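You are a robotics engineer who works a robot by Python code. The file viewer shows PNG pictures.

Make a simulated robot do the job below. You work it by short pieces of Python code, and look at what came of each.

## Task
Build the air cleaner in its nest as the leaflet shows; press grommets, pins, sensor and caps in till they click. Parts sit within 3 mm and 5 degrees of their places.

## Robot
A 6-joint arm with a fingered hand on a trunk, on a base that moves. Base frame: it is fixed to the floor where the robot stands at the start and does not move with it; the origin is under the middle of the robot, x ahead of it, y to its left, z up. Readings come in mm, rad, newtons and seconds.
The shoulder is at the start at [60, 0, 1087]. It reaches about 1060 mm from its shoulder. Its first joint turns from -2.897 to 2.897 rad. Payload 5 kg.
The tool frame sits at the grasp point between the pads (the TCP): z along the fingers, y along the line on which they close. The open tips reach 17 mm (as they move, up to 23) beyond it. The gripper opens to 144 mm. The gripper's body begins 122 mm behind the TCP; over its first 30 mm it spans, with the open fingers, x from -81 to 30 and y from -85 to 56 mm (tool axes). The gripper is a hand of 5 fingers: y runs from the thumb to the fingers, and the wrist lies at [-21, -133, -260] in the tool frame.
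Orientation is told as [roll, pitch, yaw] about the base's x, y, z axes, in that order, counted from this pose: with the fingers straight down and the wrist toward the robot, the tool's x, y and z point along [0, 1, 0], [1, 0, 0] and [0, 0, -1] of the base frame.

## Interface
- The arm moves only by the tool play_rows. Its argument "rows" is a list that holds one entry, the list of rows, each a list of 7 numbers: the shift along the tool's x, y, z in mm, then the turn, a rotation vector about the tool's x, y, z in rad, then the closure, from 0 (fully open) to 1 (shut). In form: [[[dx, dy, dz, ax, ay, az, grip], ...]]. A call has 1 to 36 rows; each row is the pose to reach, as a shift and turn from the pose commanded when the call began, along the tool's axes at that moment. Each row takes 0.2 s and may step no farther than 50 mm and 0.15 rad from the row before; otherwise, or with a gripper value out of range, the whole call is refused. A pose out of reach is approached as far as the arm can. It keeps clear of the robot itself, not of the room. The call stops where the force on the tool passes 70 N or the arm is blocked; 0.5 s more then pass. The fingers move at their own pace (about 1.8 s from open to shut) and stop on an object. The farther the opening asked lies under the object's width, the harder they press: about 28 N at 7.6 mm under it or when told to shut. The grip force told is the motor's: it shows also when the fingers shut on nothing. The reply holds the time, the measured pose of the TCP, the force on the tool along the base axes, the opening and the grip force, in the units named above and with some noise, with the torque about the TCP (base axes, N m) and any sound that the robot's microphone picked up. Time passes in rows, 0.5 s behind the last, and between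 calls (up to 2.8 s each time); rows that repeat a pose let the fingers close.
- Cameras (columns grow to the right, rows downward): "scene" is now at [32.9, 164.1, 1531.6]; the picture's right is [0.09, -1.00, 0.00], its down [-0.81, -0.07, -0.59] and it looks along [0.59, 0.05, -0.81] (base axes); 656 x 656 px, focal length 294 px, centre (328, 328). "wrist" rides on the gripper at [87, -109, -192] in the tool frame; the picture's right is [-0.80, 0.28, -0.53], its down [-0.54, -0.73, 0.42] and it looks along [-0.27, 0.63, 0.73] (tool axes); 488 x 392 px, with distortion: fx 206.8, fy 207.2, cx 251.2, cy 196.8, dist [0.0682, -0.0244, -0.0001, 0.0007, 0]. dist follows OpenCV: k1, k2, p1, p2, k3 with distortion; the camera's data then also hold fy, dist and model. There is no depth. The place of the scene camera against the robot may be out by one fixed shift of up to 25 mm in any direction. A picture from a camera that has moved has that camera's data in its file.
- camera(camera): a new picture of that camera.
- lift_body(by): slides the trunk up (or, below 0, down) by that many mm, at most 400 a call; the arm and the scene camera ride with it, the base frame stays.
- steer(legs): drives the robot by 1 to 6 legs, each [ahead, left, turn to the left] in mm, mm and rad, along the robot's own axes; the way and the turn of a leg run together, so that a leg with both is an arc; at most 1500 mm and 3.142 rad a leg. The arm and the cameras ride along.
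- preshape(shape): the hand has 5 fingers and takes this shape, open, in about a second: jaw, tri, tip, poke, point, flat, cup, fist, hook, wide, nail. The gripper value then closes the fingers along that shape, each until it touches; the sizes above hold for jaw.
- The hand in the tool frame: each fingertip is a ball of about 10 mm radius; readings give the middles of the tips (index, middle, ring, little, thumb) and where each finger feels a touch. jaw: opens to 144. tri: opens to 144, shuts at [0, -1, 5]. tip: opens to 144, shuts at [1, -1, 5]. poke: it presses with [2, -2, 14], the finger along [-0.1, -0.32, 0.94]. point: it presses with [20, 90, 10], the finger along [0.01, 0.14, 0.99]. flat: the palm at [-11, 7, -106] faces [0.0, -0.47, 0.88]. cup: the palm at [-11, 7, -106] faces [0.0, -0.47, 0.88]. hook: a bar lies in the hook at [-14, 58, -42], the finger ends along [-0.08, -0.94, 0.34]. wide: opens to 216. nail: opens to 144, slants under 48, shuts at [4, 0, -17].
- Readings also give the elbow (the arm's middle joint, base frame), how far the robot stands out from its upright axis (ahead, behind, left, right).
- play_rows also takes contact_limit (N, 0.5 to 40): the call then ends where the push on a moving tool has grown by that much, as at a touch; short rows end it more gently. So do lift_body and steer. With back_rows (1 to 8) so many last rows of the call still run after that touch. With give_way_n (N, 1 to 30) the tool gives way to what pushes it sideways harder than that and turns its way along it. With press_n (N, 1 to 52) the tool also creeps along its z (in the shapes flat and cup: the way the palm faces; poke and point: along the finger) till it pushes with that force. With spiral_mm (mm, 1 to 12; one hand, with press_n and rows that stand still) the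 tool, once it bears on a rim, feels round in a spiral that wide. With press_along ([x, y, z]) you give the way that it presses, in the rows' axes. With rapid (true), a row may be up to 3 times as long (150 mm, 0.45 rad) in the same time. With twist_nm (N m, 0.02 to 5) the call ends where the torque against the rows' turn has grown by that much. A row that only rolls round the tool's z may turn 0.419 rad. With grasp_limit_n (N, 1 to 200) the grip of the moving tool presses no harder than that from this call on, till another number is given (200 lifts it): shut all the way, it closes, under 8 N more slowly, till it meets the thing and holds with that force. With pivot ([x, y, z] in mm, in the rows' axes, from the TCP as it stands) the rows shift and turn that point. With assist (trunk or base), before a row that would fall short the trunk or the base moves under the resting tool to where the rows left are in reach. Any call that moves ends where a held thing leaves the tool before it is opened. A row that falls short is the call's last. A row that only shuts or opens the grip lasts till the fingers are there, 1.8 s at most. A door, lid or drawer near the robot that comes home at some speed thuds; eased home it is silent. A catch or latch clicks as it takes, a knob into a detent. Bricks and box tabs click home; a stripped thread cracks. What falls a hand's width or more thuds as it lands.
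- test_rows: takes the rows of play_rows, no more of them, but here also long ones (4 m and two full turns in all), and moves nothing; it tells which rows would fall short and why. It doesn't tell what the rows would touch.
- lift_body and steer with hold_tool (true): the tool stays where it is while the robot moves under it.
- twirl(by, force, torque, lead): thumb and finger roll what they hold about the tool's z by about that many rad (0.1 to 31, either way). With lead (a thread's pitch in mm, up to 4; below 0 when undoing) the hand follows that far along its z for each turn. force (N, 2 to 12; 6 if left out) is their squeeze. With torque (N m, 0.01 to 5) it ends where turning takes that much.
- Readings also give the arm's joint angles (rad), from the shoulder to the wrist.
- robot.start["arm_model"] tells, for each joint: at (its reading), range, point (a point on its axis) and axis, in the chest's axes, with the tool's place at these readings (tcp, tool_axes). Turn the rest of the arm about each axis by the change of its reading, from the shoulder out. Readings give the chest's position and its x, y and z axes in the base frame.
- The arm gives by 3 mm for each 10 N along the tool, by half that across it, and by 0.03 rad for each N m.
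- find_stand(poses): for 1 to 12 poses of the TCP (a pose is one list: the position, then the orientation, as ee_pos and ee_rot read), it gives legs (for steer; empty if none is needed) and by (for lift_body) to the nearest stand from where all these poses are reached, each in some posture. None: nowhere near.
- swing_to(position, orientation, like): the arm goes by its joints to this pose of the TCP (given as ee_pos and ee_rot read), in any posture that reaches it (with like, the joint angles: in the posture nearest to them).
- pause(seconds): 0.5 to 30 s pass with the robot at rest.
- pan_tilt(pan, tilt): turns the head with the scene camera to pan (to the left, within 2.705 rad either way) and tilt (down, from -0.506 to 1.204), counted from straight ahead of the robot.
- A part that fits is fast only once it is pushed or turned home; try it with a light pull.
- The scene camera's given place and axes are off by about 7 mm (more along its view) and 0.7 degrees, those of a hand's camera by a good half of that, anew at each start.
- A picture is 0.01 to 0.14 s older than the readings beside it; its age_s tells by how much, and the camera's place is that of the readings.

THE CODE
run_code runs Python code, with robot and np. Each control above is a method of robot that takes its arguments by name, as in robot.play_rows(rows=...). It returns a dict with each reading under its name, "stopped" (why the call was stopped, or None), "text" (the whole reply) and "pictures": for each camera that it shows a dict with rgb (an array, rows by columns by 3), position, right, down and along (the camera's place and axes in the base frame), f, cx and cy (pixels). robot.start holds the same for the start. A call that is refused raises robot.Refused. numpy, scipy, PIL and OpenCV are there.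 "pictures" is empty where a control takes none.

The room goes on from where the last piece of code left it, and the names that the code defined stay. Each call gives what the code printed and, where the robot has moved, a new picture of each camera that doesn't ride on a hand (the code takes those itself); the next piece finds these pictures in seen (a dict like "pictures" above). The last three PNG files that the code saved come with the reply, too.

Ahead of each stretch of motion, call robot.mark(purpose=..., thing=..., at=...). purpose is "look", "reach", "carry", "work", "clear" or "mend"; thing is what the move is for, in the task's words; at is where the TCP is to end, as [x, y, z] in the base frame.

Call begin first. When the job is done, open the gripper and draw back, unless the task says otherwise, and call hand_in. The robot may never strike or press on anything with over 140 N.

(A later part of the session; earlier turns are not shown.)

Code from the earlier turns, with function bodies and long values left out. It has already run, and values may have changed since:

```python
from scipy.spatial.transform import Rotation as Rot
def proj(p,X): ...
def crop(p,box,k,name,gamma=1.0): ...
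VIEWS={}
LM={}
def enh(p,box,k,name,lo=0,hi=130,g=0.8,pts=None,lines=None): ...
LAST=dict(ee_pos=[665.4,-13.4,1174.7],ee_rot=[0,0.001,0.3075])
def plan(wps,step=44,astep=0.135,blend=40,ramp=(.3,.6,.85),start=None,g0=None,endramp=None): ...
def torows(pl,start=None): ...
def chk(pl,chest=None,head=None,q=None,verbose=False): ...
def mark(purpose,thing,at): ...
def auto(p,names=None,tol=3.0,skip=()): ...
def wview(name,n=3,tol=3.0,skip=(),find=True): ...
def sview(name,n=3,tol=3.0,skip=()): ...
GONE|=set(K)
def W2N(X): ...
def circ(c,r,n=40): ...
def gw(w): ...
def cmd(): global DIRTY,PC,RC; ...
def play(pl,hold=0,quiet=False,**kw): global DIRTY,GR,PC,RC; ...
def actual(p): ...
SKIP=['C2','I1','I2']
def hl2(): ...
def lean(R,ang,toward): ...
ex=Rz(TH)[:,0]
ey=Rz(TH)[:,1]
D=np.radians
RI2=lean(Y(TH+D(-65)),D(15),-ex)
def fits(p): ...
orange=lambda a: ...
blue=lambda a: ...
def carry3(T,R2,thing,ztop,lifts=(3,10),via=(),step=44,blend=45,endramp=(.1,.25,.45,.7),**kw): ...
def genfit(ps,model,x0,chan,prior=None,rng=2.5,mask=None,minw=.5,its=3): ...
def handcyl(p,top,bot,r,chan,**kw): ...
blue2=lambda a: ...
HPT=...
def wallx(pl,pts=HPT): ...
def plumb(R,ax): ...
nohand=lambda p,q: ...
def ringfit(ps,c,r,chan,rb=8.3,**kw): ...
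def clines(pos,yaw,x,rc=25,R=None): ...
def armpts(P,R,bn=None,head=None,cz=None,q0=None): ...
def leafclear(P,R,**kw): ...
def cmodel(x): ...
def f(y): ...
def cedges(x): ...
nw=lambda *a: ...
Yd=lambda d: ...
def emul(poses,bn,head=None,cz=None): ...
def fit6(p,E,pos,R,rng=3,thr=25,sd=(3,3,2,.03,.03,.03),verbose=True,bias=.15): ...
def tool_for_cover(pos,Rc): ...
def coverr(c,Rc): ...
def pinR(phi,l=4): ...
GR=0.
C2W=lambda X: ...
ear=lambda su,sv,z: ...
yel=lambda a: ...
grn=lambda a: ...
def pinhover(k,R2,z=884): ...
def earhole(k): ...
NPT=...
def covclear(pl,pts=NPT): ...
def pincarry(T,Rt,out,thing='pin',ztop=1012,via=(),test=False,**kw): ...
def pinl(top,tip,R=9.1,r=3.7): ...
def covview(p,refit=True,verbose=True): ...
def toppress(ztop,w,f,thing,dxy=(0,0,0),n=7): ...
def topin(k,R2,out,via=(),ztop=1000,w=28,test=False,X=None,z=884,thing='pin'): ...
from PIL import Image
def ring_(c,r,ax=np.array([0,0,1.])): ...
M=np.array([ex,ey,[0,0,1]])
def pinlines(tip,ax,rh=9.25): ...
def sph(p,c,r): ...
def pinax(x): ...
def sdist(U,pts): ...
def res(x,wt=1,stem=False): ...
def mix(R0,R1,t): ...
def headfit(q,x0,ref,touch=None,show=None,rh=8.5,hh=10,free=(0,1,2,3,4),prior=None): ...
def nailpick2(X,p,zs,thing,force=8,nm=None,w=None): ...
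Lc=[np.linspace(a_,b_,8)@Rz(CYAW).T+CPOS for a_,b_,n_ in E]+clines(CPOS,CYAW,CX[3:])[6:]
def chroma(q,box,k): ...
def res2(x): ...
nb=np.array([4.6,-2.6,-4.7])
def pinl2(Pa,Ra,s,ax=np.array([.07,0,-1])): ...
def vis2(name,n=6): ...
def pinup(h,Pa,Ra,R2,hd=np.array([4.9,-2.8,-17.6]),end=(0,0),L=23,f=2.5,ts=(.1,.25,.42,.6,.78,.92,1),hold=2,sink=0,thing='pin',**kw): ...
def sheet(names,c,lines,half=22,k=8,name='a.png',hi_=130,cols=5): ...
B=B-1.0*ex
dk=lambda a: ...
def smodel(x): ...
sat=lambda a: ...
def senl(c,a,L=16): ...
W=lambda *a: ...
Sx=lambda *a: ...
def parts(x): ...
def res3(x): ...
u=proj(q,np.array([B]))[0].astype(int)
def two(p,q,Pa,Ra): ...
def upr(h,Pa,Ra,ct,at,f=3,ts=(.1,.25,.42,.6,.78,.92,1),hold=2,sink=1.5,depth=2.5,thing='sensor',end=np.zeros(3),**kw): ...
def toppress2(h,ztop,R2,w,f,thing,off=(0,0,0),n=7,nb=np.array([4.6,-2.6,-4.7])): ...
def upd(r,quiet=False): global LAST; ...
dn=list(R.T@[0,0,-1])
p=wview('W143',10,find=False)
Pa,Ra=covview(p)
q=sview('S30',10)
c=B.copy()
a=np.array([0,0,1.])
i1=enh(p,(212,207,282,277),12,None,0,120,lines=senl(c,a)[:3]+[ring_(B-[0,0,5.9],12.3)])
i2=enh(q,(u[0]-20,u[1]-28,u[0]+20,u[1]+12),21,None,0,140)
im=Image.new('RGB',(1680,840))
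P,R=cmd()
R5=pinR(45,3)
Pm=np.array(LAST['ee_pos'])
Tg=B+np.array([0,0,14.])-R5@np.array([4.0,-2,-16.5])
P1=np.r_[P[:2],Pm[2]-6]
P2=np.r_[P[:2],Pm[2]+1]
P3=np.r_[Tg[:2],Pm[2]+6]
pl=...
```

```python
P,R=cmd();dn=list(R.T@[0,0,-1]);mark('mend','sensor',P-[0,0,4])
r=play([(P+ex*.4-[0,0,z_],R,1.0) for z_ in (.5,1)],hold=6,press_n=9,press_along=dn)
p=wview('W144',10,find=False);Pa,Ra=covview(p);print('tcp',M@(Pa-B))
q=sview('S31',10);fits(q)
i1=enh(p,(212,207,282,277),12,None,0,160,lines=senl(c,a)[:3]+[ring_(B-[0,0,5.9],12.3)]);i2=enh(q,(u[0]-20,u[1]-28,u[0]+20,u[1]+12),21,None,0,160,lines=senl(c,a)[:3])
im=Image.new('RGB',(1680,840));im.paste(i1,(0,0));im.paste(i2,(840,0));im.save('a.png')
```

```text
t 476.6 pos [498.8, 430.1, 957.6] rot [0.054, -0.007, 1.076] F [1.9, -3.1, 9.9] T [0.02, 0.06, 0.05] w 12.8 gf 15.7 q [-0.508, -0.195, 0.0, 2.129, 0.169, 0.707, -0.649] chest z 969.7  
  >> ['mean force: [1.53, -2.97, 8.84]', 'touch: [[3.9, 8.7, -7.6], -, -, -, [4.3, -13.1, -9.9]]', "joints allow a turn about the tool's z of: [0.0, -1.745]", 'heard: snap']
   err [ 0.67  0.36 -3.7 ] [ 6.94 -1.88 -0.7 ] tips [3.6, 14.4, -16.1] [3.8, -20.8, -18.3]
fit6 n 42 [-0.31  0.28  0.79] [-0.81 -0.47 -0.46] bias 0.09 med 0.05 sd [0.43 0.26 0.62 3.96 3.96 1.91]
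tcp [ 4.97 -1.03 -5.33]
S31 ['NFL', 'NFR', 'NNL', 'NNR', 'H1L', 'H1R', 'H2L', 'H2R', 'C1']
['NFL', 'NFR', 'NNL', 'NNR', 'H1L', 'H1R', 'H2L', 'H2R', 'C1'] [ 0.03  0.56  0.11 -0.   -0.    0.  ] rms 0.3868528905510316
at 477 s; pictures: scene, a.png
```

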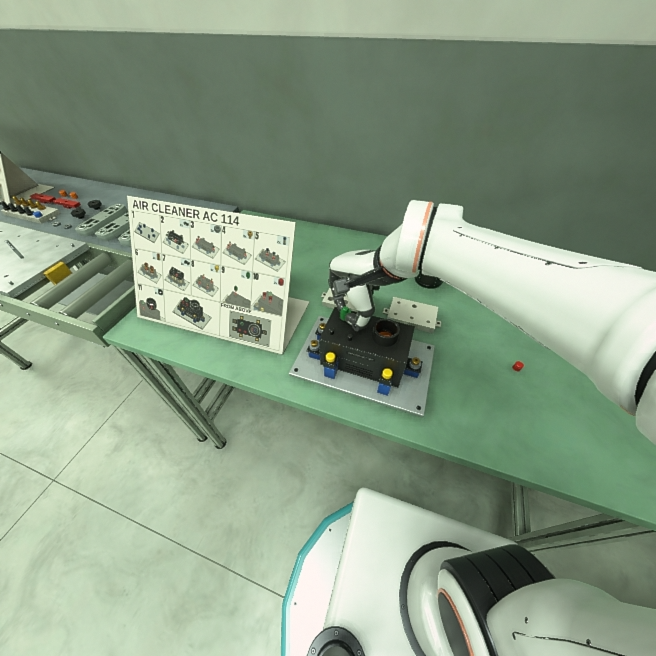

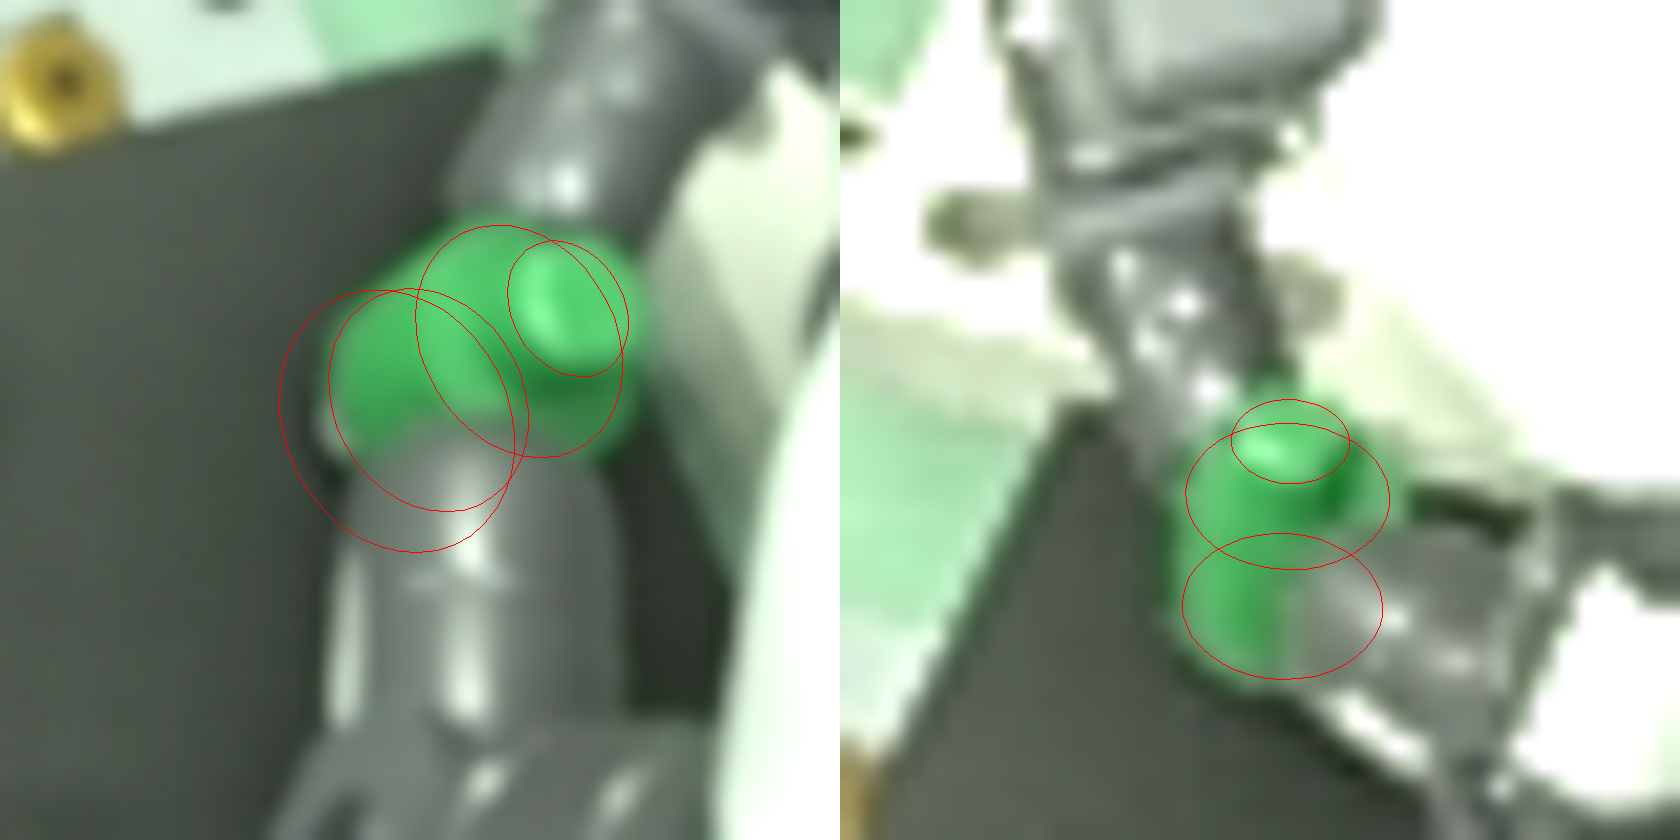

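```python
def bestviews(X,test,n=12,half=20,k=7,name='a.png',kinds='ws',hi_=255,cols=6,lines=None):
    cands=[]
    for nm_,q in VIEWS.items():
        if q['kind'] not in kinds: continue
        try: u=proj(q,np.array([X]))[0]
        except Exception: continue
        H_,W_=q['rgb'].shape[:2];v=X-q['position']
        if 12<u[0]<W_-12 and 12<u[1]<H_-12 and v@q['along']>.35*np.linalg.norm(v):
            g=q['rgb'][int(u[1])-2:int(u[1])+3,int(u[0])-2:int(u[0])+3].astype(float)
            if np.mean(test(g))>.6:
                sc=np.linalg.norm(proj(q,np.array([X+np.cross(v,[0,0,1])/np.linalg.norm(np.cross(v,[0,0,1]))]))[0]-u);cands.append((-sc,nm_))
    cands.sort();print([(round(-d,2),n_) for d,n_ in cands[:40]])
    return [n_ for d,n_ in cands]
red=lambda g:(g[...,0]-g[...,1]>40)
print(LM['C1'],W2N(LM['C1']),W2N(LM['C2']))
v1=bestviews(np.array(LM['C1'])-[0,0,3],red);v2=bestviews(np.array(LM['C2'])-[0,0,3],red)
sheet(v1[:18],np.array(LM['C1']),None,half=15,k=10,name='a.png',hi_=255,cols=6)
sheet(v2[:18],np.array(LM['C2']),None,half=15,k=10,name='b.png',hi_=255,cols=6)
```

```text
[680.72  75.25 861.24] [  98.47 -335.01  861.24] [ 503.   -211.96  860.83]
[(np.float64(1.7), 'W88'), (np.float64(1.49), 'W87'), (np.float64(0.96), 'W3'), (np.float64(0.61), 'W10'), (np.float64(0.61), 'W2'), (np.float64(0.57), 'W8'), (np.float64(0.55), 'W107'), (np.float64(0.55), 'W106'), (np.float64(0.54), 'W105'), (np.float64(0.54), 'W108'), (np.float64(0.53), 'S4'), (np.float64(0.53), 'S2'), (np.float64(0.51), 'S14'), (np.float64(0.51), 'S11'), (np.float64(0.51), 'S13'), (np.float64(0.51), 'W0'), (np.float64(0.51), 'S19'), (np.float64(0.51), 'S21'), (np.float64(0.51), 'S23'), (np.float64(0.51), 'S22'), (np.float64(0.51), 'S26'), (np.float64(0.51), 'S25'), (np.float64(0.51), 'S20'), (np.float64(0.51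), 'S27'), (np.float64(0.51), 'S28'), (np.float64(0.51), 'S31'), (np.float64(0.51), 'S29'), (np.float64(0.51), 'S24'), (np.float64(0.51), 'S30'), (np.float64(0.49), 'W104'), (np.float64(0.48), 'W103'), (np.float64(0.48), 'W77'), (np.float64(0.47), 'W102'), (np.float64(0.47), 'W1'), (np.float64(0.46), 'W113'), (np.float64(0.46), 'W114'), (np.float64(0.46), 'W115'), (np.float64(0.45), 'S1'), (np.float64(0.42), 'W118'), (np.float64(0.42), 'W117')]
[(np.float64(0.9), 'W80'), (np.float64(0.82), 'W79'), (np.float64(0.82), 'W65'), (np.float64(0.78), 'W70'), (np.float64(0.71), 'W76'), (np.float64(0.66), 'W75'), (np.float64(0.64), 'W112'), (np.float64(0.64), 'W111'), (np.float64(0.63), 'W110'), (np.float64(0.59), 'W109'), (np.float64(0.56), 'W101'), (np.float64(0.54), 'W100'), (np.float64(0.49), 'W99'), (np.float64(0.45), 'W84'), (np.float64(0.44), 'W74'), (np.float64(0.43), 'W82'), (np.float64(0.43), 'W83'), (np.float64(0.42), 'W0'), (np.float64(0.42), 'W81'), (np.float64(0.41), 'W97'), (np.float64(0.41), 'W98'), (np.float64(0.41), 'W72'), (np.float64(0.41), 'W96'), (np.float64(0.4), 'W2'), (np.float64(0.4), 'W71'), (np.float64(0.38), 'W68'), (np.float64(0.37), 'W67'), (np.float64(0.37), 'S15'), (np.float64(0.35), 'W29'), (np.float64(0.35), 'W28'), (np.float64(0.35), 'W25'), (np.float64(0.35), 'W24'), (np.float64(0.35), 'W26'), (np.float64(0.35), 'W27'), (np.float64(0.35), 'W23'), (np.float64(0.35), 'W33'), (np.float64(0.35), 'W30'), (np.float64(0.35), 'W73'), (np.float64(0.35), 'W31'), (np.float64(0.35), 'W32')]
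at 477 s; pictures: a.png, b.png
```

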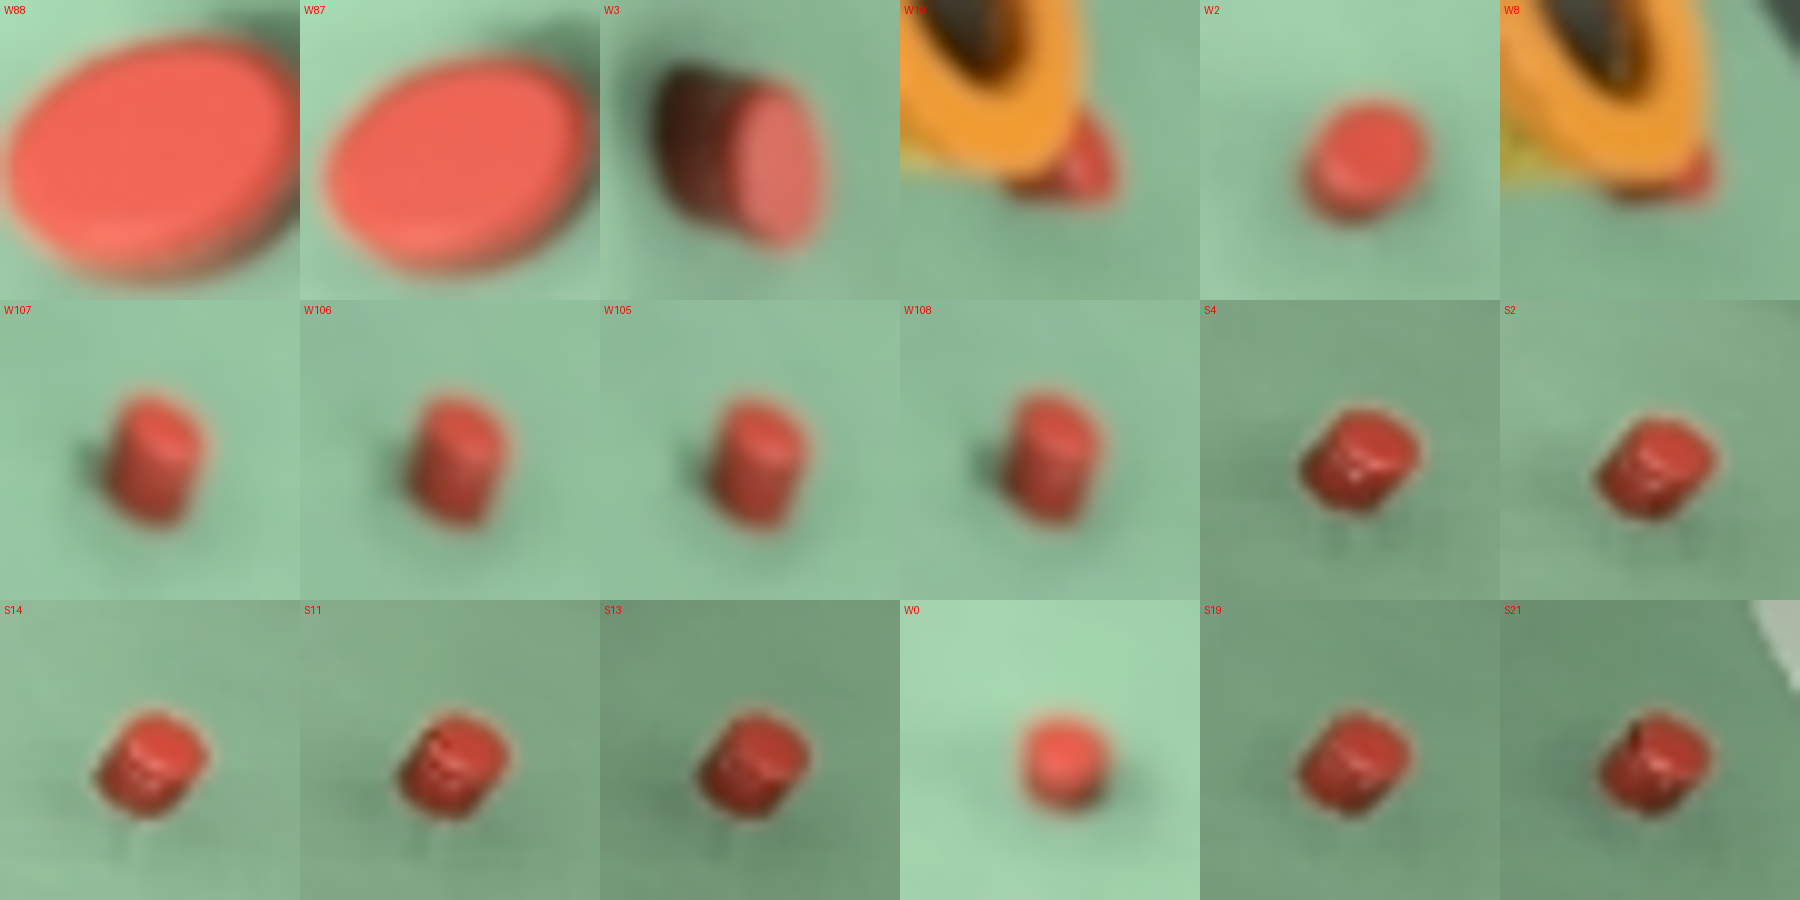

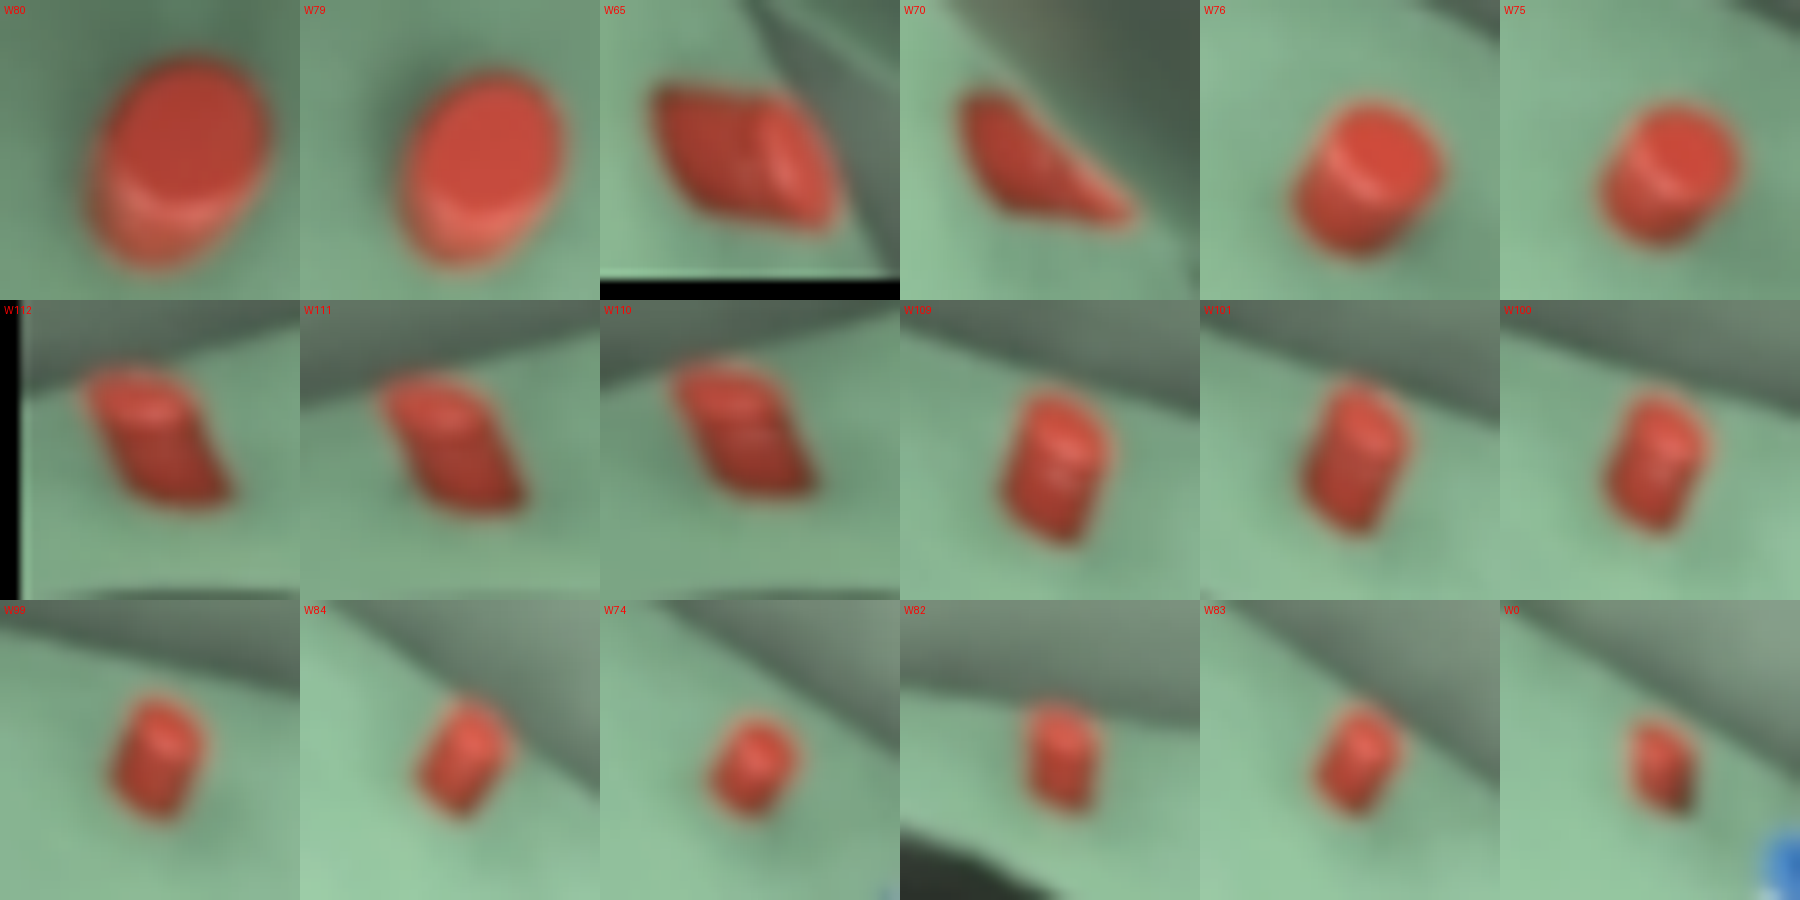

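```python
redc=lambda a:a[...,0]-a[...,1]
def capmodel(x): return np.r_[circ([x[0],x[1],851.5],x[2],40)[:-1],circ([x[0],x[1],x[4]],x[3],40)[:-1]]
xc1=genfit([VIEWS[n] for n in ('W87','W88','W107','W106','W105','W108','S21','S25','S30','W103')],capmodel,[*LM['C1'][:2],7.5,8,869],redc);print(W2N([*xc1[:2],0]))
xc2=genfit([VIEWS[n] for n in ('W80','W79','W76','W75','W109','W101','W100','W99','W84','W65')],capmodel,[*LM['C2'][:2],7.5,8,869],redc);print(W2N([*xc2[:2],0]))
print(np.degrees(np.arcsin(M@RI2[:,2])),M@RI2)
print(HPT)
```

```text
fit [680.83  74.84   7.25   8.54 867.41] n 449 med 0.26
[  98.47 -335.43    0.  ]
fit [1031.6   308.43    7.6     8.77  868.02] n 461 med 0.33
[ 501.55 -212.43    0.  ]
[ 15.   0. -75.] [[ 0.88  0.41  0.26]
 [ 0.42 -0.91 -0.  ]
 [ 0.23  0.11 -0.97]]
[[  12.   32.    5.   10.]
 [  11.   48.  -17.   10.]
 [  11.   66.  -48.   12.]
 [  15.   50. -100.   14.]
 [  30.   56. -122.    0.]
 [  34.    0. -122.    0.]
 [  30.  -85. -122.    0.]
 [  87. -109. -192.   35.]
 [ -21. -133. -260.   60.]
 [ -13.   66.  -48.   12.]
 [ -82.   58.  -90.    0.]
 [ -60.   30.  -41.    0.]
 [   0.  -34.    4.   10.]
 [   0.  -75.  -60.   18.]]
at 477 s; pictures: none, as the robot has not moved
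```

```python
C2c=np.r_[xc2[:2],864.5];C1c=np.r_[xc1[:2],864.5];BM=np.array([3.6,-2.3,-16.8])
OBS=[(B,10.4,986.3),(nw(-28,71.9,0),4.7,967.7),(nw(-30.2,31.5,0),4.7,967.7),(nw(0,-34,0),26.3,986),(nw(354,-104,0),37,893)]
FP=np.array([(4.6,-2.6,-10,6),(4.5,14,-16,10),(5,27,-18,10),(6,39,-20,10),(8,52,-35,11),(10,64,-50,12),(17,50,-100,14),(3,-19,-18,10),(2.5,-35,-21,11),(2,-50,-24,13),(2,-58,-40,15),(2,-66,-55,16),(5,-50,-110,30),(-13,25,-60,11),(-13,50,-55,12),(-35,45,-60,12),(-55,35,-70,12),(-13,-5,-80,11)],float)
def obsclear(pl,pts=FP,obs=None):
    out=[]
    for P,R,g in pl:
        Q=P+pts[:,:3]@R.T;best=1e9
        for c_,r_,zt in (OBS if obs is None else obs):
            d=np.hypot(np.clip(np.linalg.norm(Q[:,:2]-c_[:2],axis=1)-r_,0,None),np.clip(Q[:,2]-zt,0,None))-pts[:,3];best=min(best,d.min())
        out.append(round(float(best)))
    return out
def report(pl):
    chk(pl);t=robot.test_rows(rows=[torows(pl,cmd())])['text'].split('\n')[0]
    print(t,'leaf',np.array([leafclear(P_,R_)[2:] for P_,R_,g in pl]).min(0).round(),'wall',wallx(pl),'obs',obsclear(pl),'cover',[covclear([q_],NPT[1:])[0] for q_ in pl][-5:]);print(np.array([W2N(q_[0]) for q_ in pl]).round().astype(int).tolist());return 'every' in t
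P,R=cmd();P=np.r_[P[:2],LAST['ee_pos'][2]]
T=C2c-RI2@BM+[0,0,22];print(W2N(T))
pre=[(P,R,gw(27)),(P+[0,0,.5],R,gw(27)),(P+[0,0,6],R,gw(27))]
pl=pre+plan([(P+[0,0,52],R,gw(27)),(nw(400,-160,985),RI2,gw(24)),(T+[0,0,45],None,None),(T,None,None)],start=pre[-1][:2],g0=gw(27),blend=[25,50,25],step=46,ramp=(.35,.7),endramp=(.15,.4,.7))
report(pl)
```

```text
[ 503.68 -216.03  869.68]
n 25 maxerr 0.0 q end [-0.18  1.07  0.    0.6  -1.14  1.36  1.23] min|q5| 0.67 max q3 2.12 min q3 0.53 maxstep 0.22
every row is in reach leaf [394. 275.  71.] wall (np.float64(539.8311778034289), np.int64(23), np.int64(2)) obs [-6, -6, -6, -3, 23, 34, 36, 42, 56, 72, 90, 110, 129, 118, 110, 103, 101, 99, 94, 80, 75, 87, 81, 74, 72] cover [289.9, 319.8, 328.5, 327.5, 327.4]
[[24, 58, 958], [24, 58, 958], [24, 58, 964], [24, 58, 979], [32, 53, 1006], [58, 39, 1007], [83, 24, 1006], [108, 10, 1004], [133, -5, 1002], [158, -20, 1001], [183, -34, 999], [208, -49, 998], [234, -63, 996], [259, -78, 994], [284, -93, 993], [309, -107, 991], [334, -122, 989], [359, -136, 988], [390, -154, 982], [426, -174, 967], [460, -192, 944], [492, -210, 921], [504, -216, 894], [504, -216, 876], [504, -216, 870]]
at 477 s; pictures: scene
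```

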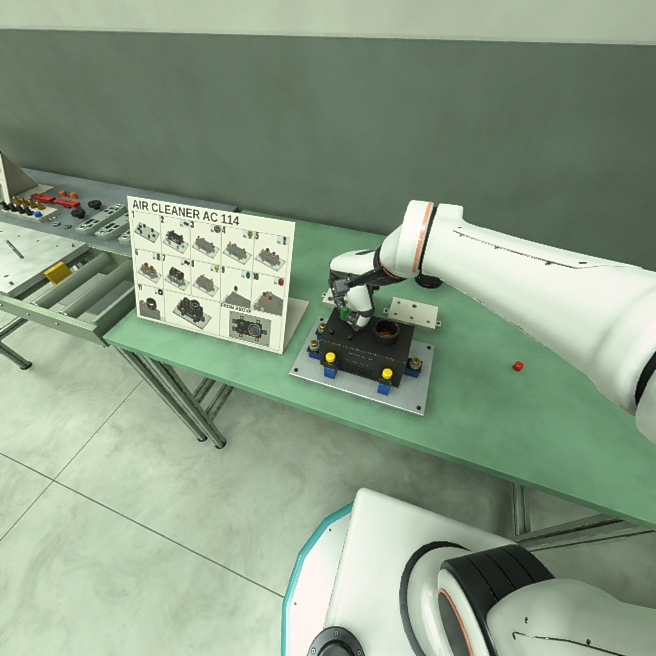

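```python
RC2_=lean(Yd(-72),D(16),-ex);T=C2c-RC2_@BM+[0,0,22]
pl=plan([(P+[0,0,56],R,gw(27)),(nw(400,-160,985),RC2_,gw(24)),(T+[0,0,45],None,None),(T,None,None)],start=pre[-1][:2],g0=gw(27),blend=[22,50,25],step=46,ramp=(.35,.7),endramp=(.15,.4,.7))
assert report(pre+pl)
mark('clear','sensor',P+[0,0,30]);play(pre[:2],quiet=True)
mark('reach','cap',T-[0,0,22]);r=play(pre[2:]+pl,hold=2)
GONE.add('SE');p=wview('W145',8,find=False);print(auto(p,skip=list(SKIP)+['H1L','H2L','C2'],tol=3.5));Pa,Ra=actual(p);print(Ra.T@(C2c-Pa))
def capl(c,a=np.array([0,0,1.])): return [ring_(c,7.5,a),ring_(c+17*a,8.2,a)]
enh(p,(180,170,300,290),7,'a.png',0,220,lines=capl(np.r_[C2c[:2],851.5]));crop(p,(0,0,488,392),2,'b.png')
```

```text
n 26 maxerr 0.5 q end [-0.19  1.18  0.    0.4  -1.18  1.53  1.22] min|q5| 0.68 max q3 2.12 min q3 0.21 maxstep 0.33
every row is in reach leaf [377. 267.  71.] wall (np.float64(535.4238750448145), np.int64(24), np.int64(0)) obs [-6, -6, -6, -3, 26, 35, 38, 42, 52, 67, 83, 100, 120, 126, 117, 109, 103, 101, 99, 95, 82, 78, 91, 86, 78, 77] cover [291.2, 320.7, 329.4, 328.4, 328.3]
[[24, 58, 958], [24, 58, 958], [24, 58, 964], [24, 58, 979], [29, 55, 1008], [53, 41, 1011], [77, 28, 1010], [100, 14, 1008], [124, 0, 1006], [148, -14, 1004], [171, -27, 1002], [195, -41, 1001], [219, -55, 999], [242, -68, 997], [266, -82, 995], [290, -96, 993], [313, -110, 992], [337, -123, 990], [361, -137, 988], [390, -154, 982], [426, -174, 967], [460, -192, 944], [492, -210, 921], [504, -216, 894], [504, -216, 876], [504, -216, 870]]
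t 483.9 pos [1034.7, 303.5, 870.4] rot [0.262, -0.085, -0.974] F [-0.1, -0.8, 0.3] T [0.0, -0.07, -0.01] w 23.4 gf 0.0 q [-0.183, 1.136, 0.0, 0.475, -1.171, 1.496, 1.25] chest z 969.9  
  >> ['mean force: [0.14, 0.37, -0.12]', "joints allow a turn about the tool's z of: [0.0, -1.047]"]
   err [ 0.21 -2.35  0.8 ] [-2.14  3.65  2.4 ] tips [4.1, 21.6, -15.2] [3.3, -22.2, -16.9]
[]
Traceback (most recent call last):
  File "code257", line 6, in <module>
    GONE.add('SE');p=wview('W145',8,find=False);print(auto(p,skip=list(SKIP)+['H1L','H2L','C2'],tol=3.5));Pa,Ra=actual(p);print(Ra.T@(C2c-Pa))
                                                                                                                ~~~~~~^^^
  File "code53", line 2, in actual
    def actual(p): return p['ee']+p['d'][:3],Rot.from_rotvec(p['d'][3:]).as_matrix()@p['Rt']
                                  ~^^^^^
KeyError: 'd'
at 484 s; pictures: scene
```

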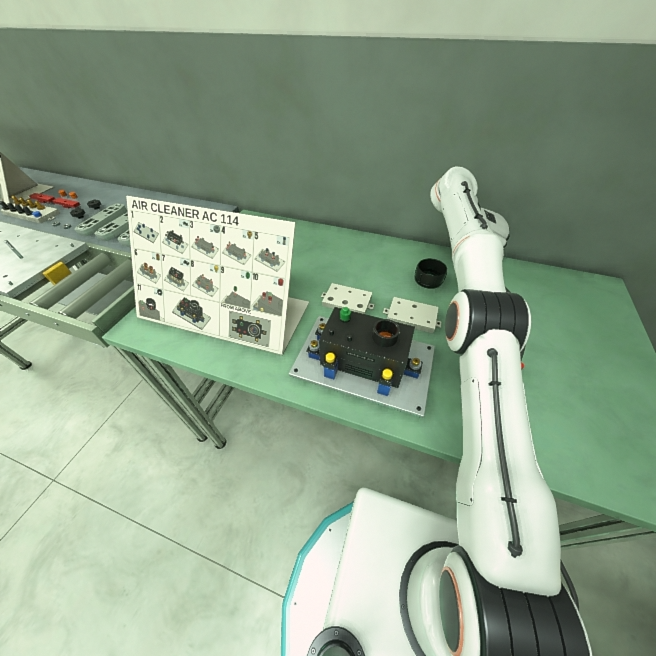

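```python
p['d']=np.zeros(6);Pa,Ra=actual(p)
def capl(c,a=np.array([0,0,1.])): return [ring_(c,7.5,a),ring_(c+17*a,8.2,a)]
def capm(x): return np.r_[circ([x[0],x[1],851.5],7.5,40)[:-1],circ([x[0],x[1],868.3],8.4,40)[:-1]]
def thumbmask(p,q_):
    Pq,Rq=actual(p);bu=proj(p,Pq+p['tips'][[0,4]]@Rq.T);return np.linalg.norm(q_-bu[0])>10.5 and np.linalg.norm(q_-bu[1]-[1,0])>13.5
xx=genfit([p],capm,C2c[:2],redc,mask=thumbmask);print(W2N([*xx,0]),Ra.T@(np.r_[xx,864.5]-Pa))
enh(p,(200,190,290,280),9,'a.png',0,220,lines=capl(np.r_[xx,851.5]));crop(p,(0,0,488,392),2,'b.png')
```

```text
fit [1031.56  308.85] n 19 med 0.23
[ 501.63 -212.      0.  ] [-0.99 -6.67  5.29]
at 484 s; pictures: a.png, b.png
```

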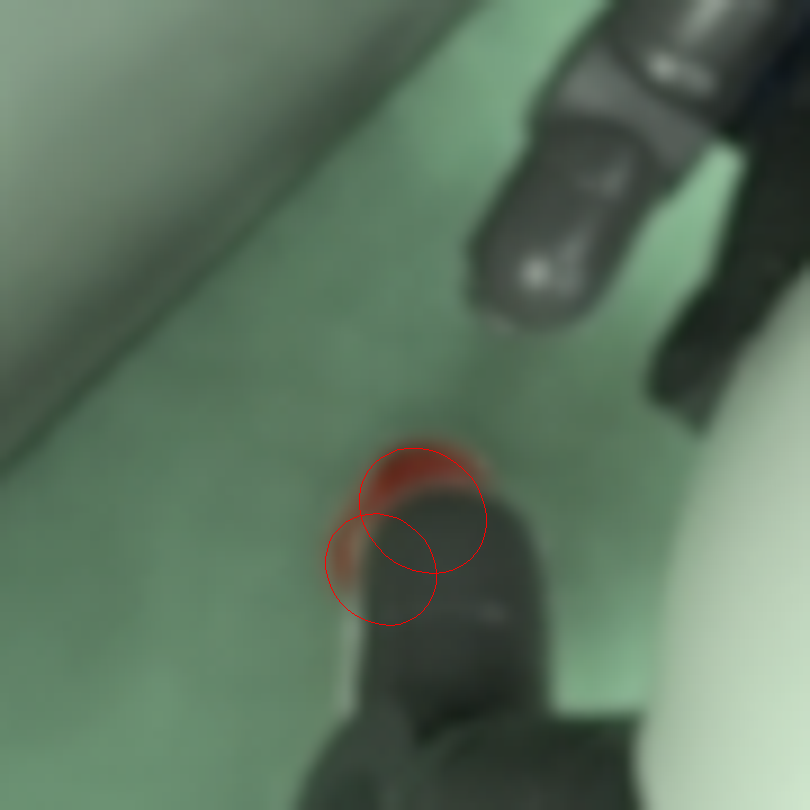

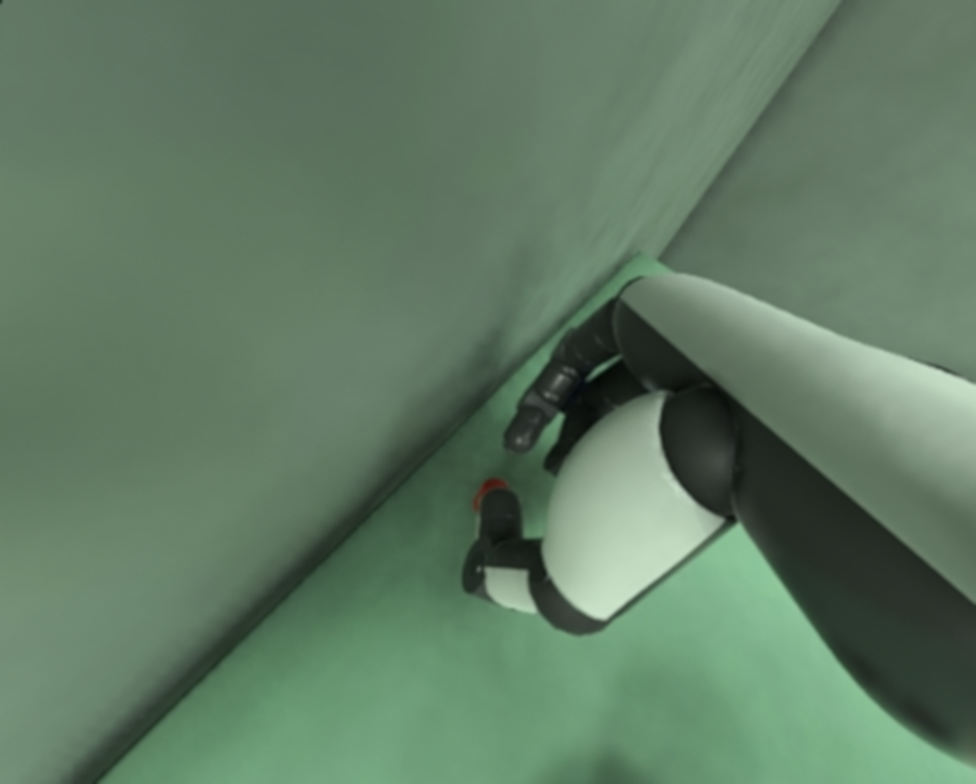

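```python
C2c=np.r_[xx,865.0];P,R=cmd();off=C2c-(Pa+Ra@BM);print(off);T=P+off*[.8,.8,1]+[0,0,.5]
mark('reach','cap',T)
pl=plan([(T+[0,0,9],R,gw(21)),(T,None)],start=cmd(),step=7,blend=4,ramp=(1,),endramp=(.4,))
r=play(pl,hold=1)
p=wview('W146',8,find=False);p['d']=np.zeros(6);Pa,Ra=actual(p)
xx=genfit([p],capm,C2c[:2],redc,mask=thumbmask);print(W2N([*xx,0]),'cap axis at ball level, tool',Ra.T@(np.r_[xx,(Pa+Ra@BM)[2]]-Pa),(Pa+Ra@BM)[2])
enh(p,(215,205,275,265),12,'a.png',0,200,lines=capl(np.r_[xx,851.5]))
```

```text
[ -0.31   2.77 -22.31]
t 485.1 pos [1034.7, 306.7, 847.8] rot [0.262, -0.085, -0.974] F [-0.1, 0.2, 0.6] T [0.0, 0.04, -0.01] w 22.1 gf 0.1 q [-0.187, 1.14, 0.0, 0.527, -1.166, 1.449, 1.309] chest z 969.9  
  >> ["joints allow a turn about the tool's z of: [0.0, -1.047]"]
   err [ 0.46 -1.36  0.  ] [-2.14  3.65  2.4 ] tips [4.1, 21.6, -15.2] [3.8, -22.0, -16.5]
fit [1032.04  306.85] n 24 med 0.12
[ 501.51 -214.06    0.  ] cap axis at ball level, tool [  2.36  -0.19 -16.95] 864.7044902569112
at 485 s; pictures: scene, a.png
```

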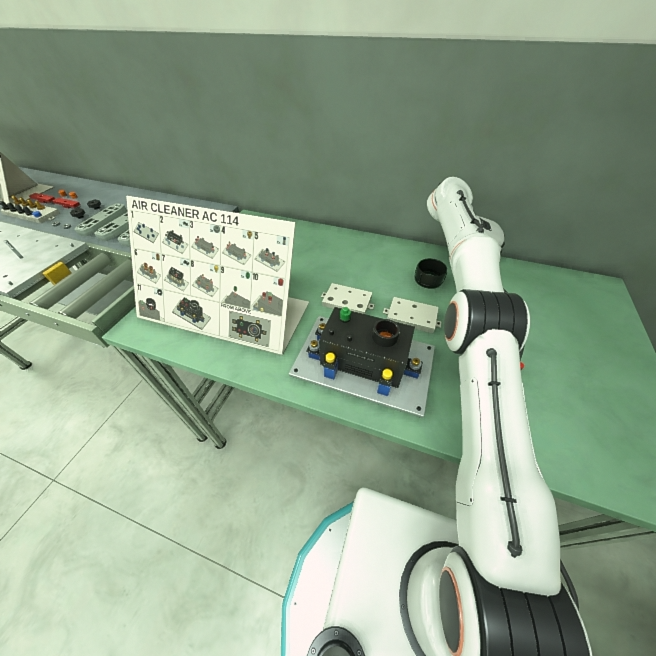

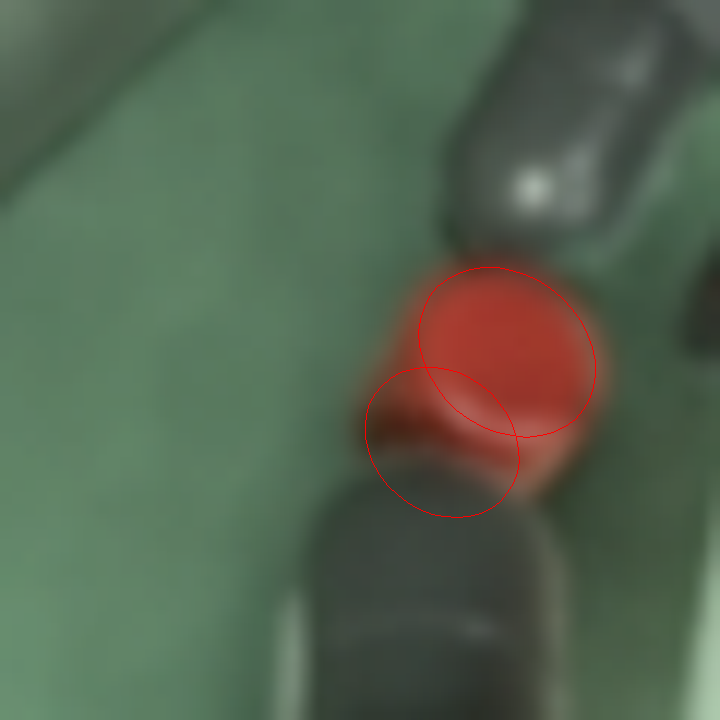

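```python
P,R=cmd();sh=R@np.array([-.9,1.7,0]);sh[2]=0;T=P+sh
r=play([(T,R,gw(17)),(T,R,1.0),(T,R,1.0),(T,R,1.0)],grasp_limit_n=8)
p=wview('W147',8,find=False);p['d']=np.zeros(6);Pa,Ra=actual(p)
xx=genfit([p],capm,xx,redc,mask=thumbmask);CB=Ra.T@(np.r_[xx,851.5]-Pa);CAX=Ra.T@[0,0,1];print(W2N([*xx,0]),'cap bottom',CB,CAX,'at balls',Ra.T@(np.r_[xx,(Pa+Ra@BM)[2]]-Pa))
enh(p,(215,205,275,265),12,'a.png',0,200,lines=capl(np.r_[xx,851.5]))
```

```text
t 487.0 pos [1035.0, 305.8, 847.6] rot [0.262, -0.085, -0.974] F [-0.1, 0.0, 0.1] T [0.0, -0.05, 0.02] w 14.1 gf 7.9 q [-0.185, 1.138, 0.0, 0.529, -1.166, 1.447, 1.307] chest z 969.9  
  >> ['mean force: [-0.1, 0.19, 0.04]', 'touch: [[3.9, 7.7, -16.3], -, -, -, [2.9, -8.3, -18.0]]', "joints allow a turn about the tool's z of: [0.0, -1.047]"]
   err [ 0.52 -0.35 -0.2 ] [-2.14  3.65  2.4 ] tips [4.7, 16.2, -17.2] [3.1, -17.8, -18.0]
fit [1032.1   306.48] n 13 med 0.17
[ 501.47 -214.44    0.  ] cap bottom [-0.89 -1.85 -4.46] [ 0.26  0.08 -0.96] at balls [  2.48  -0.75 -16.96]
at 487 s; pictures: scene, a.png
```

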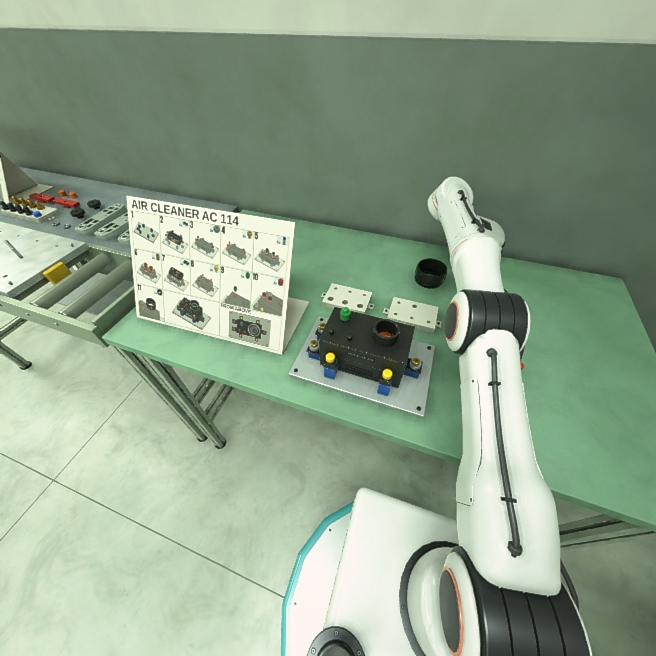

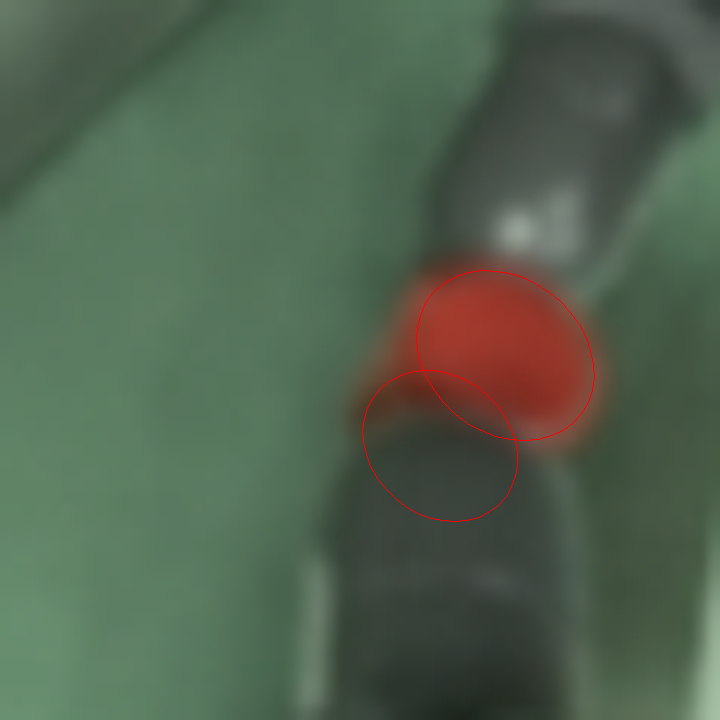

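```python
N1=nw(-28.0,71.9,967.6);N2=nw(-30.2,31.4,967.6);CB=np.array([-.5,-1.7,-4.4]);GONE.add('C2')
cam=VIEWS['S31']['position']
def sight(P,R,X):
    q_,e,pts=armpts(P,R);S_=np.r_[np.linspace(pts[1],pts[3],20),np.linspace(pts[3],pts[5],20)];d=(X-cam)/np.linalg.norm(X-cam)
    f=lambda Q:np.linalg.norm(np.cross(Q-cam,d),axis=1)
    H_=np.array([[87,-109,-192,30],[-21,-133,-260,50],[-10,-60,-170,50],[-20,0,-120,50],[2,-66,-55,16],[2,-50,-24,13],[10,64,-50,12],[6,39,-20,10]],float)
    return round(f(S_).min()-55),(f(P+H_[:,:3]@R.T)-H_[:,3]).round().astype(int)
def capR(phi,tilt,cax):
    R_=Yd(phi);a=R_@cax;ax=np.cross(a,[0,0,1]);ang=np.arccos(a[2]/np.linalg.norm(a));return Rot.from_rotvec(ax/np.linalg.norm(ax)*(ang-D(tilt))).as_matrix()@R_
for phi in (-65,-55,-45,25,35,45,55):
    o_=[]
    for tilt,z in ((13,0),(0,-11.3)):
        R_=capR(phi,tilt,CAX);P_=N1+[0,0,z]-R_@CB;o_+=[obsclear([(P_,R_,1)],obs=[OBS[0],OBS[2],OBS[3]])[0],sight(P_,R_,N1),np.round(leafclear(P_,R_)[2:])[2]]
    print(phi,o_)
```

```text
-65 [13, (-18, array([181, 135,  57,   6,  55,  37,  64,  34])), np.float64(74.0), 8, (-49, array([158, 109,  32, -25,  52,  36,  56,  30])), np.float64(87.0)]
-55 [6, (-22, array([174, 117,  48,   7,  50,  34,  66,  34])), np.float64(94.0), 10, (-49, array([147,  84,  18, -25,  47,  35,  59,  30])), np.float64(91.0)]
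-45 [-1, (-26, array([165,  96,  39,   9,  44,  32,  68,  34])), np.float64(100.0), 3, (-48, array([135,  57,   4, -21,  42,  34,  60,  30])), np.float64(96.0)]
25 [19, (21, array([47, 29, 16, 30,  2, 12, 68, 32])), np.float64(72.0), 7, (49, array([ 4, 54, 21, 27, 18, 22, 61, 26])), np.float64(82.0)]
35 [23, (42, array([24, 48, 24, 33,  7, 13, 69, 32])), np.float64(64.0), 7, (76, array([-9, 81, 34, 32, 23, 24, 61, 26])), np.float64(73.0)]
45 [19, (62, array([ 3, 70, 32, 36, 14, 16, 69, 33])), np.float64(58.0), 8, (99, array([ -1, 106,  47,  37,  28,  26,  62,  27])), np.float64(66.0)]
55 [14, (79, array([-9, 91, 41, 38, 22, 20, 69, 34])), np.float64(56.0), 5, (115, array([ 19, 129,  59,  40,  35,  28,  62,  28])), np.float64(61.0)]
at 487 s; pictures: none, as the robot has not moved
```

```python
Rt=capR(32,13,CAX);T=N1+[0,0,7]-Rt@CB;P,R=cmd();print(np.degrees(np.arcsin(M@Rt@CAX))[:2])
pre=[(P+[0,0,z],R,GR) for z in (2,7,16)]
pl=pre+plan([(P+[0,0,55]-ex*10,R),(nw(400,-160,985),R),(np.r_[T[:2],1012]+ex*25,Rt),(T+[0,0,18],None),(T,None)],start=pre[-1][:2],blend=[25,60,30,8],step=46,ramp=(.45,.7),endramp=(.1,.25,.45,.7))
report(pl)
```

```text
[-3.09 12.61]
n 25 maxerr 0.0 q end [-0.74 -0.34  0.    2.22 -0.33  0.7   0.13] min|q5| 0.70 max q3 2.22 min q3 0.51 maxstep 0.19
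every row is in reach leaf [384. 255.  67.] wall (np.float64(535.5018243077014), np.int64(0), np.int64(0)) obs [73, 74, 75, 77, 79, 70, 77, 93, 99, 101, 105, 115, 126, 116, 92, 72, 54, 42, 36, 28, 29, 30, 22, 11, 7] cover [51.0, 41.4, 26.3, 15.3, 10.9]
[[504, -215, 850], [504, -215, 855], [504, -215, 864], [499, -215, 883], [485, -210, 909], [455, -193, 937], [424, -174, 962], [389, -154, 980], [355, -134, 988], [326, -117, 990], [298, -101, 992], [269, -84, 994], [241, -68, 996], [212, -51, 998], [184, -34, 1000], [155, -18, 1001], [127, -1, 1003], [98, 15, 1005], [70, 32, 1007], [41, 48, 1009], [12, 65, 1010], [-14, 73, 1001], [-26, 73, 986], [-27, 73, 975], [-27, 73, 970]]
at 487 s; pictures: scene
```

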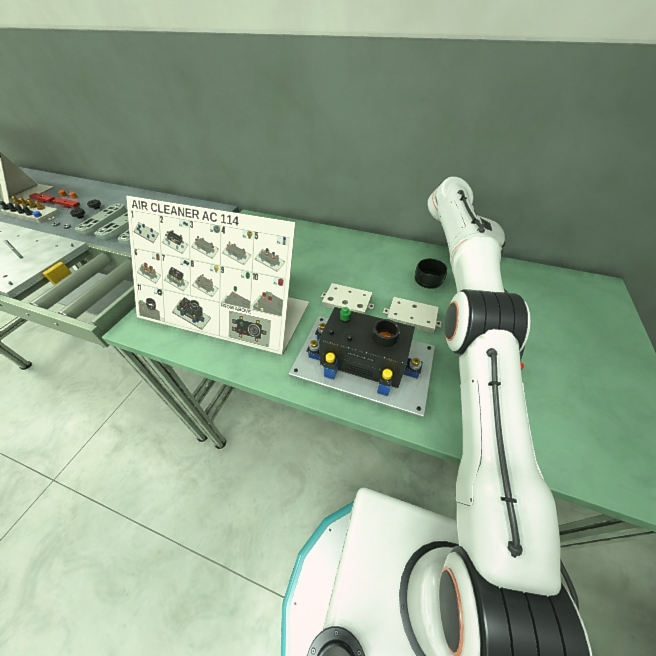

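```python
mark('carry','cap',T);r=play(pl,hold=1)
def capview(wn,sn,Nn,CB,CAX,ns=10):
    global p,q,Pa,Ra,u
    p=wview(wn,ns,find=False);Pa,Ra=covview(p);print('cap-nipple',M@(Pa+Ra@CB-Nn))
    q=sview(sn,ns);fits(q);u=proj(q,np.array([Nn]))[0].astype(int);capshow(Nn,CB,CAX)
def capshow(Nn,CB,CAX):
    L=capl(Pa+Ra@CB,Ra@CAX/np.linalg.norm(CAX))+[ring_(Nn,4.6),ring_(Nn-[0,0,11.3],4.6)]
    bw,bs=(217,212,277,272),(u[0]-13,u[1]-18,u[0]+13,u[1]+8)
    ims=[enh(p,bw,10,None,0,160,lines=L),enh(q,bs,600/26,None,0,180,lines=L),enh(p,bw,10,None,0,120),enh(q,bs,600/26,None,0,140)]
    im=Image.new('RGB',(1200,1200));[im.paste(x_,(600*(i%2),600*(i//2))) for i,x_ in enumerate(ims)];im.save('a.png')
capview('W148','S32',N1,CB,CAX)
enh(p,(60,100,400,392),3,'c.png',0,200,lines=Lc[:20]+[ring_(N2,4.6),ring_(N2-[0,0,11.3],4.6)])
```

```text
t 493.2 pos [443.1, 431.5, 971.6] rot [0.048, -0.012, 0.846] F [0.4, -0.2, -0.1] T [-0.01, 0.01, 0.03] w 12.4 gf 7.9 q [-0.731, -0.332, 0.0, 2.215, -0.326, 0.705, 0.12] chest z 970.2  
  >> ['touch: [[4.4, 7.9, -14.9], -, -, -, [3.4, -9.5, -15.1]]', "joints allow a turn about the tool's z of: [3.84, 0.0]"]
   err [-0.24  1.02  1.35] [-1.74  3.07 -3.43] tips [4.3, 15.9, -15.8] [5.0, -18.8, -17.2]
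fit6 n 48 [0.28 1.04 0.51] [ 1.82  0.99 -0.16] bias 0.07 med 0.08 sd [0.7  0.2  0.53 5.1  3.85 3.5 ]
cap-nipple [-0.54  0.26  7.69]
S32 ['NFL', 'NFR', 'NNL', 'NNR', 'H2L']
['NFL', 'NFR', 'NNL', 'NNR', 'H2L'] [ 0.07  0.24 -0.06  0.   -0.    0.  ] rms 0.044954287140264025
at 493 s; pictures: scene, a.png, c.png
```

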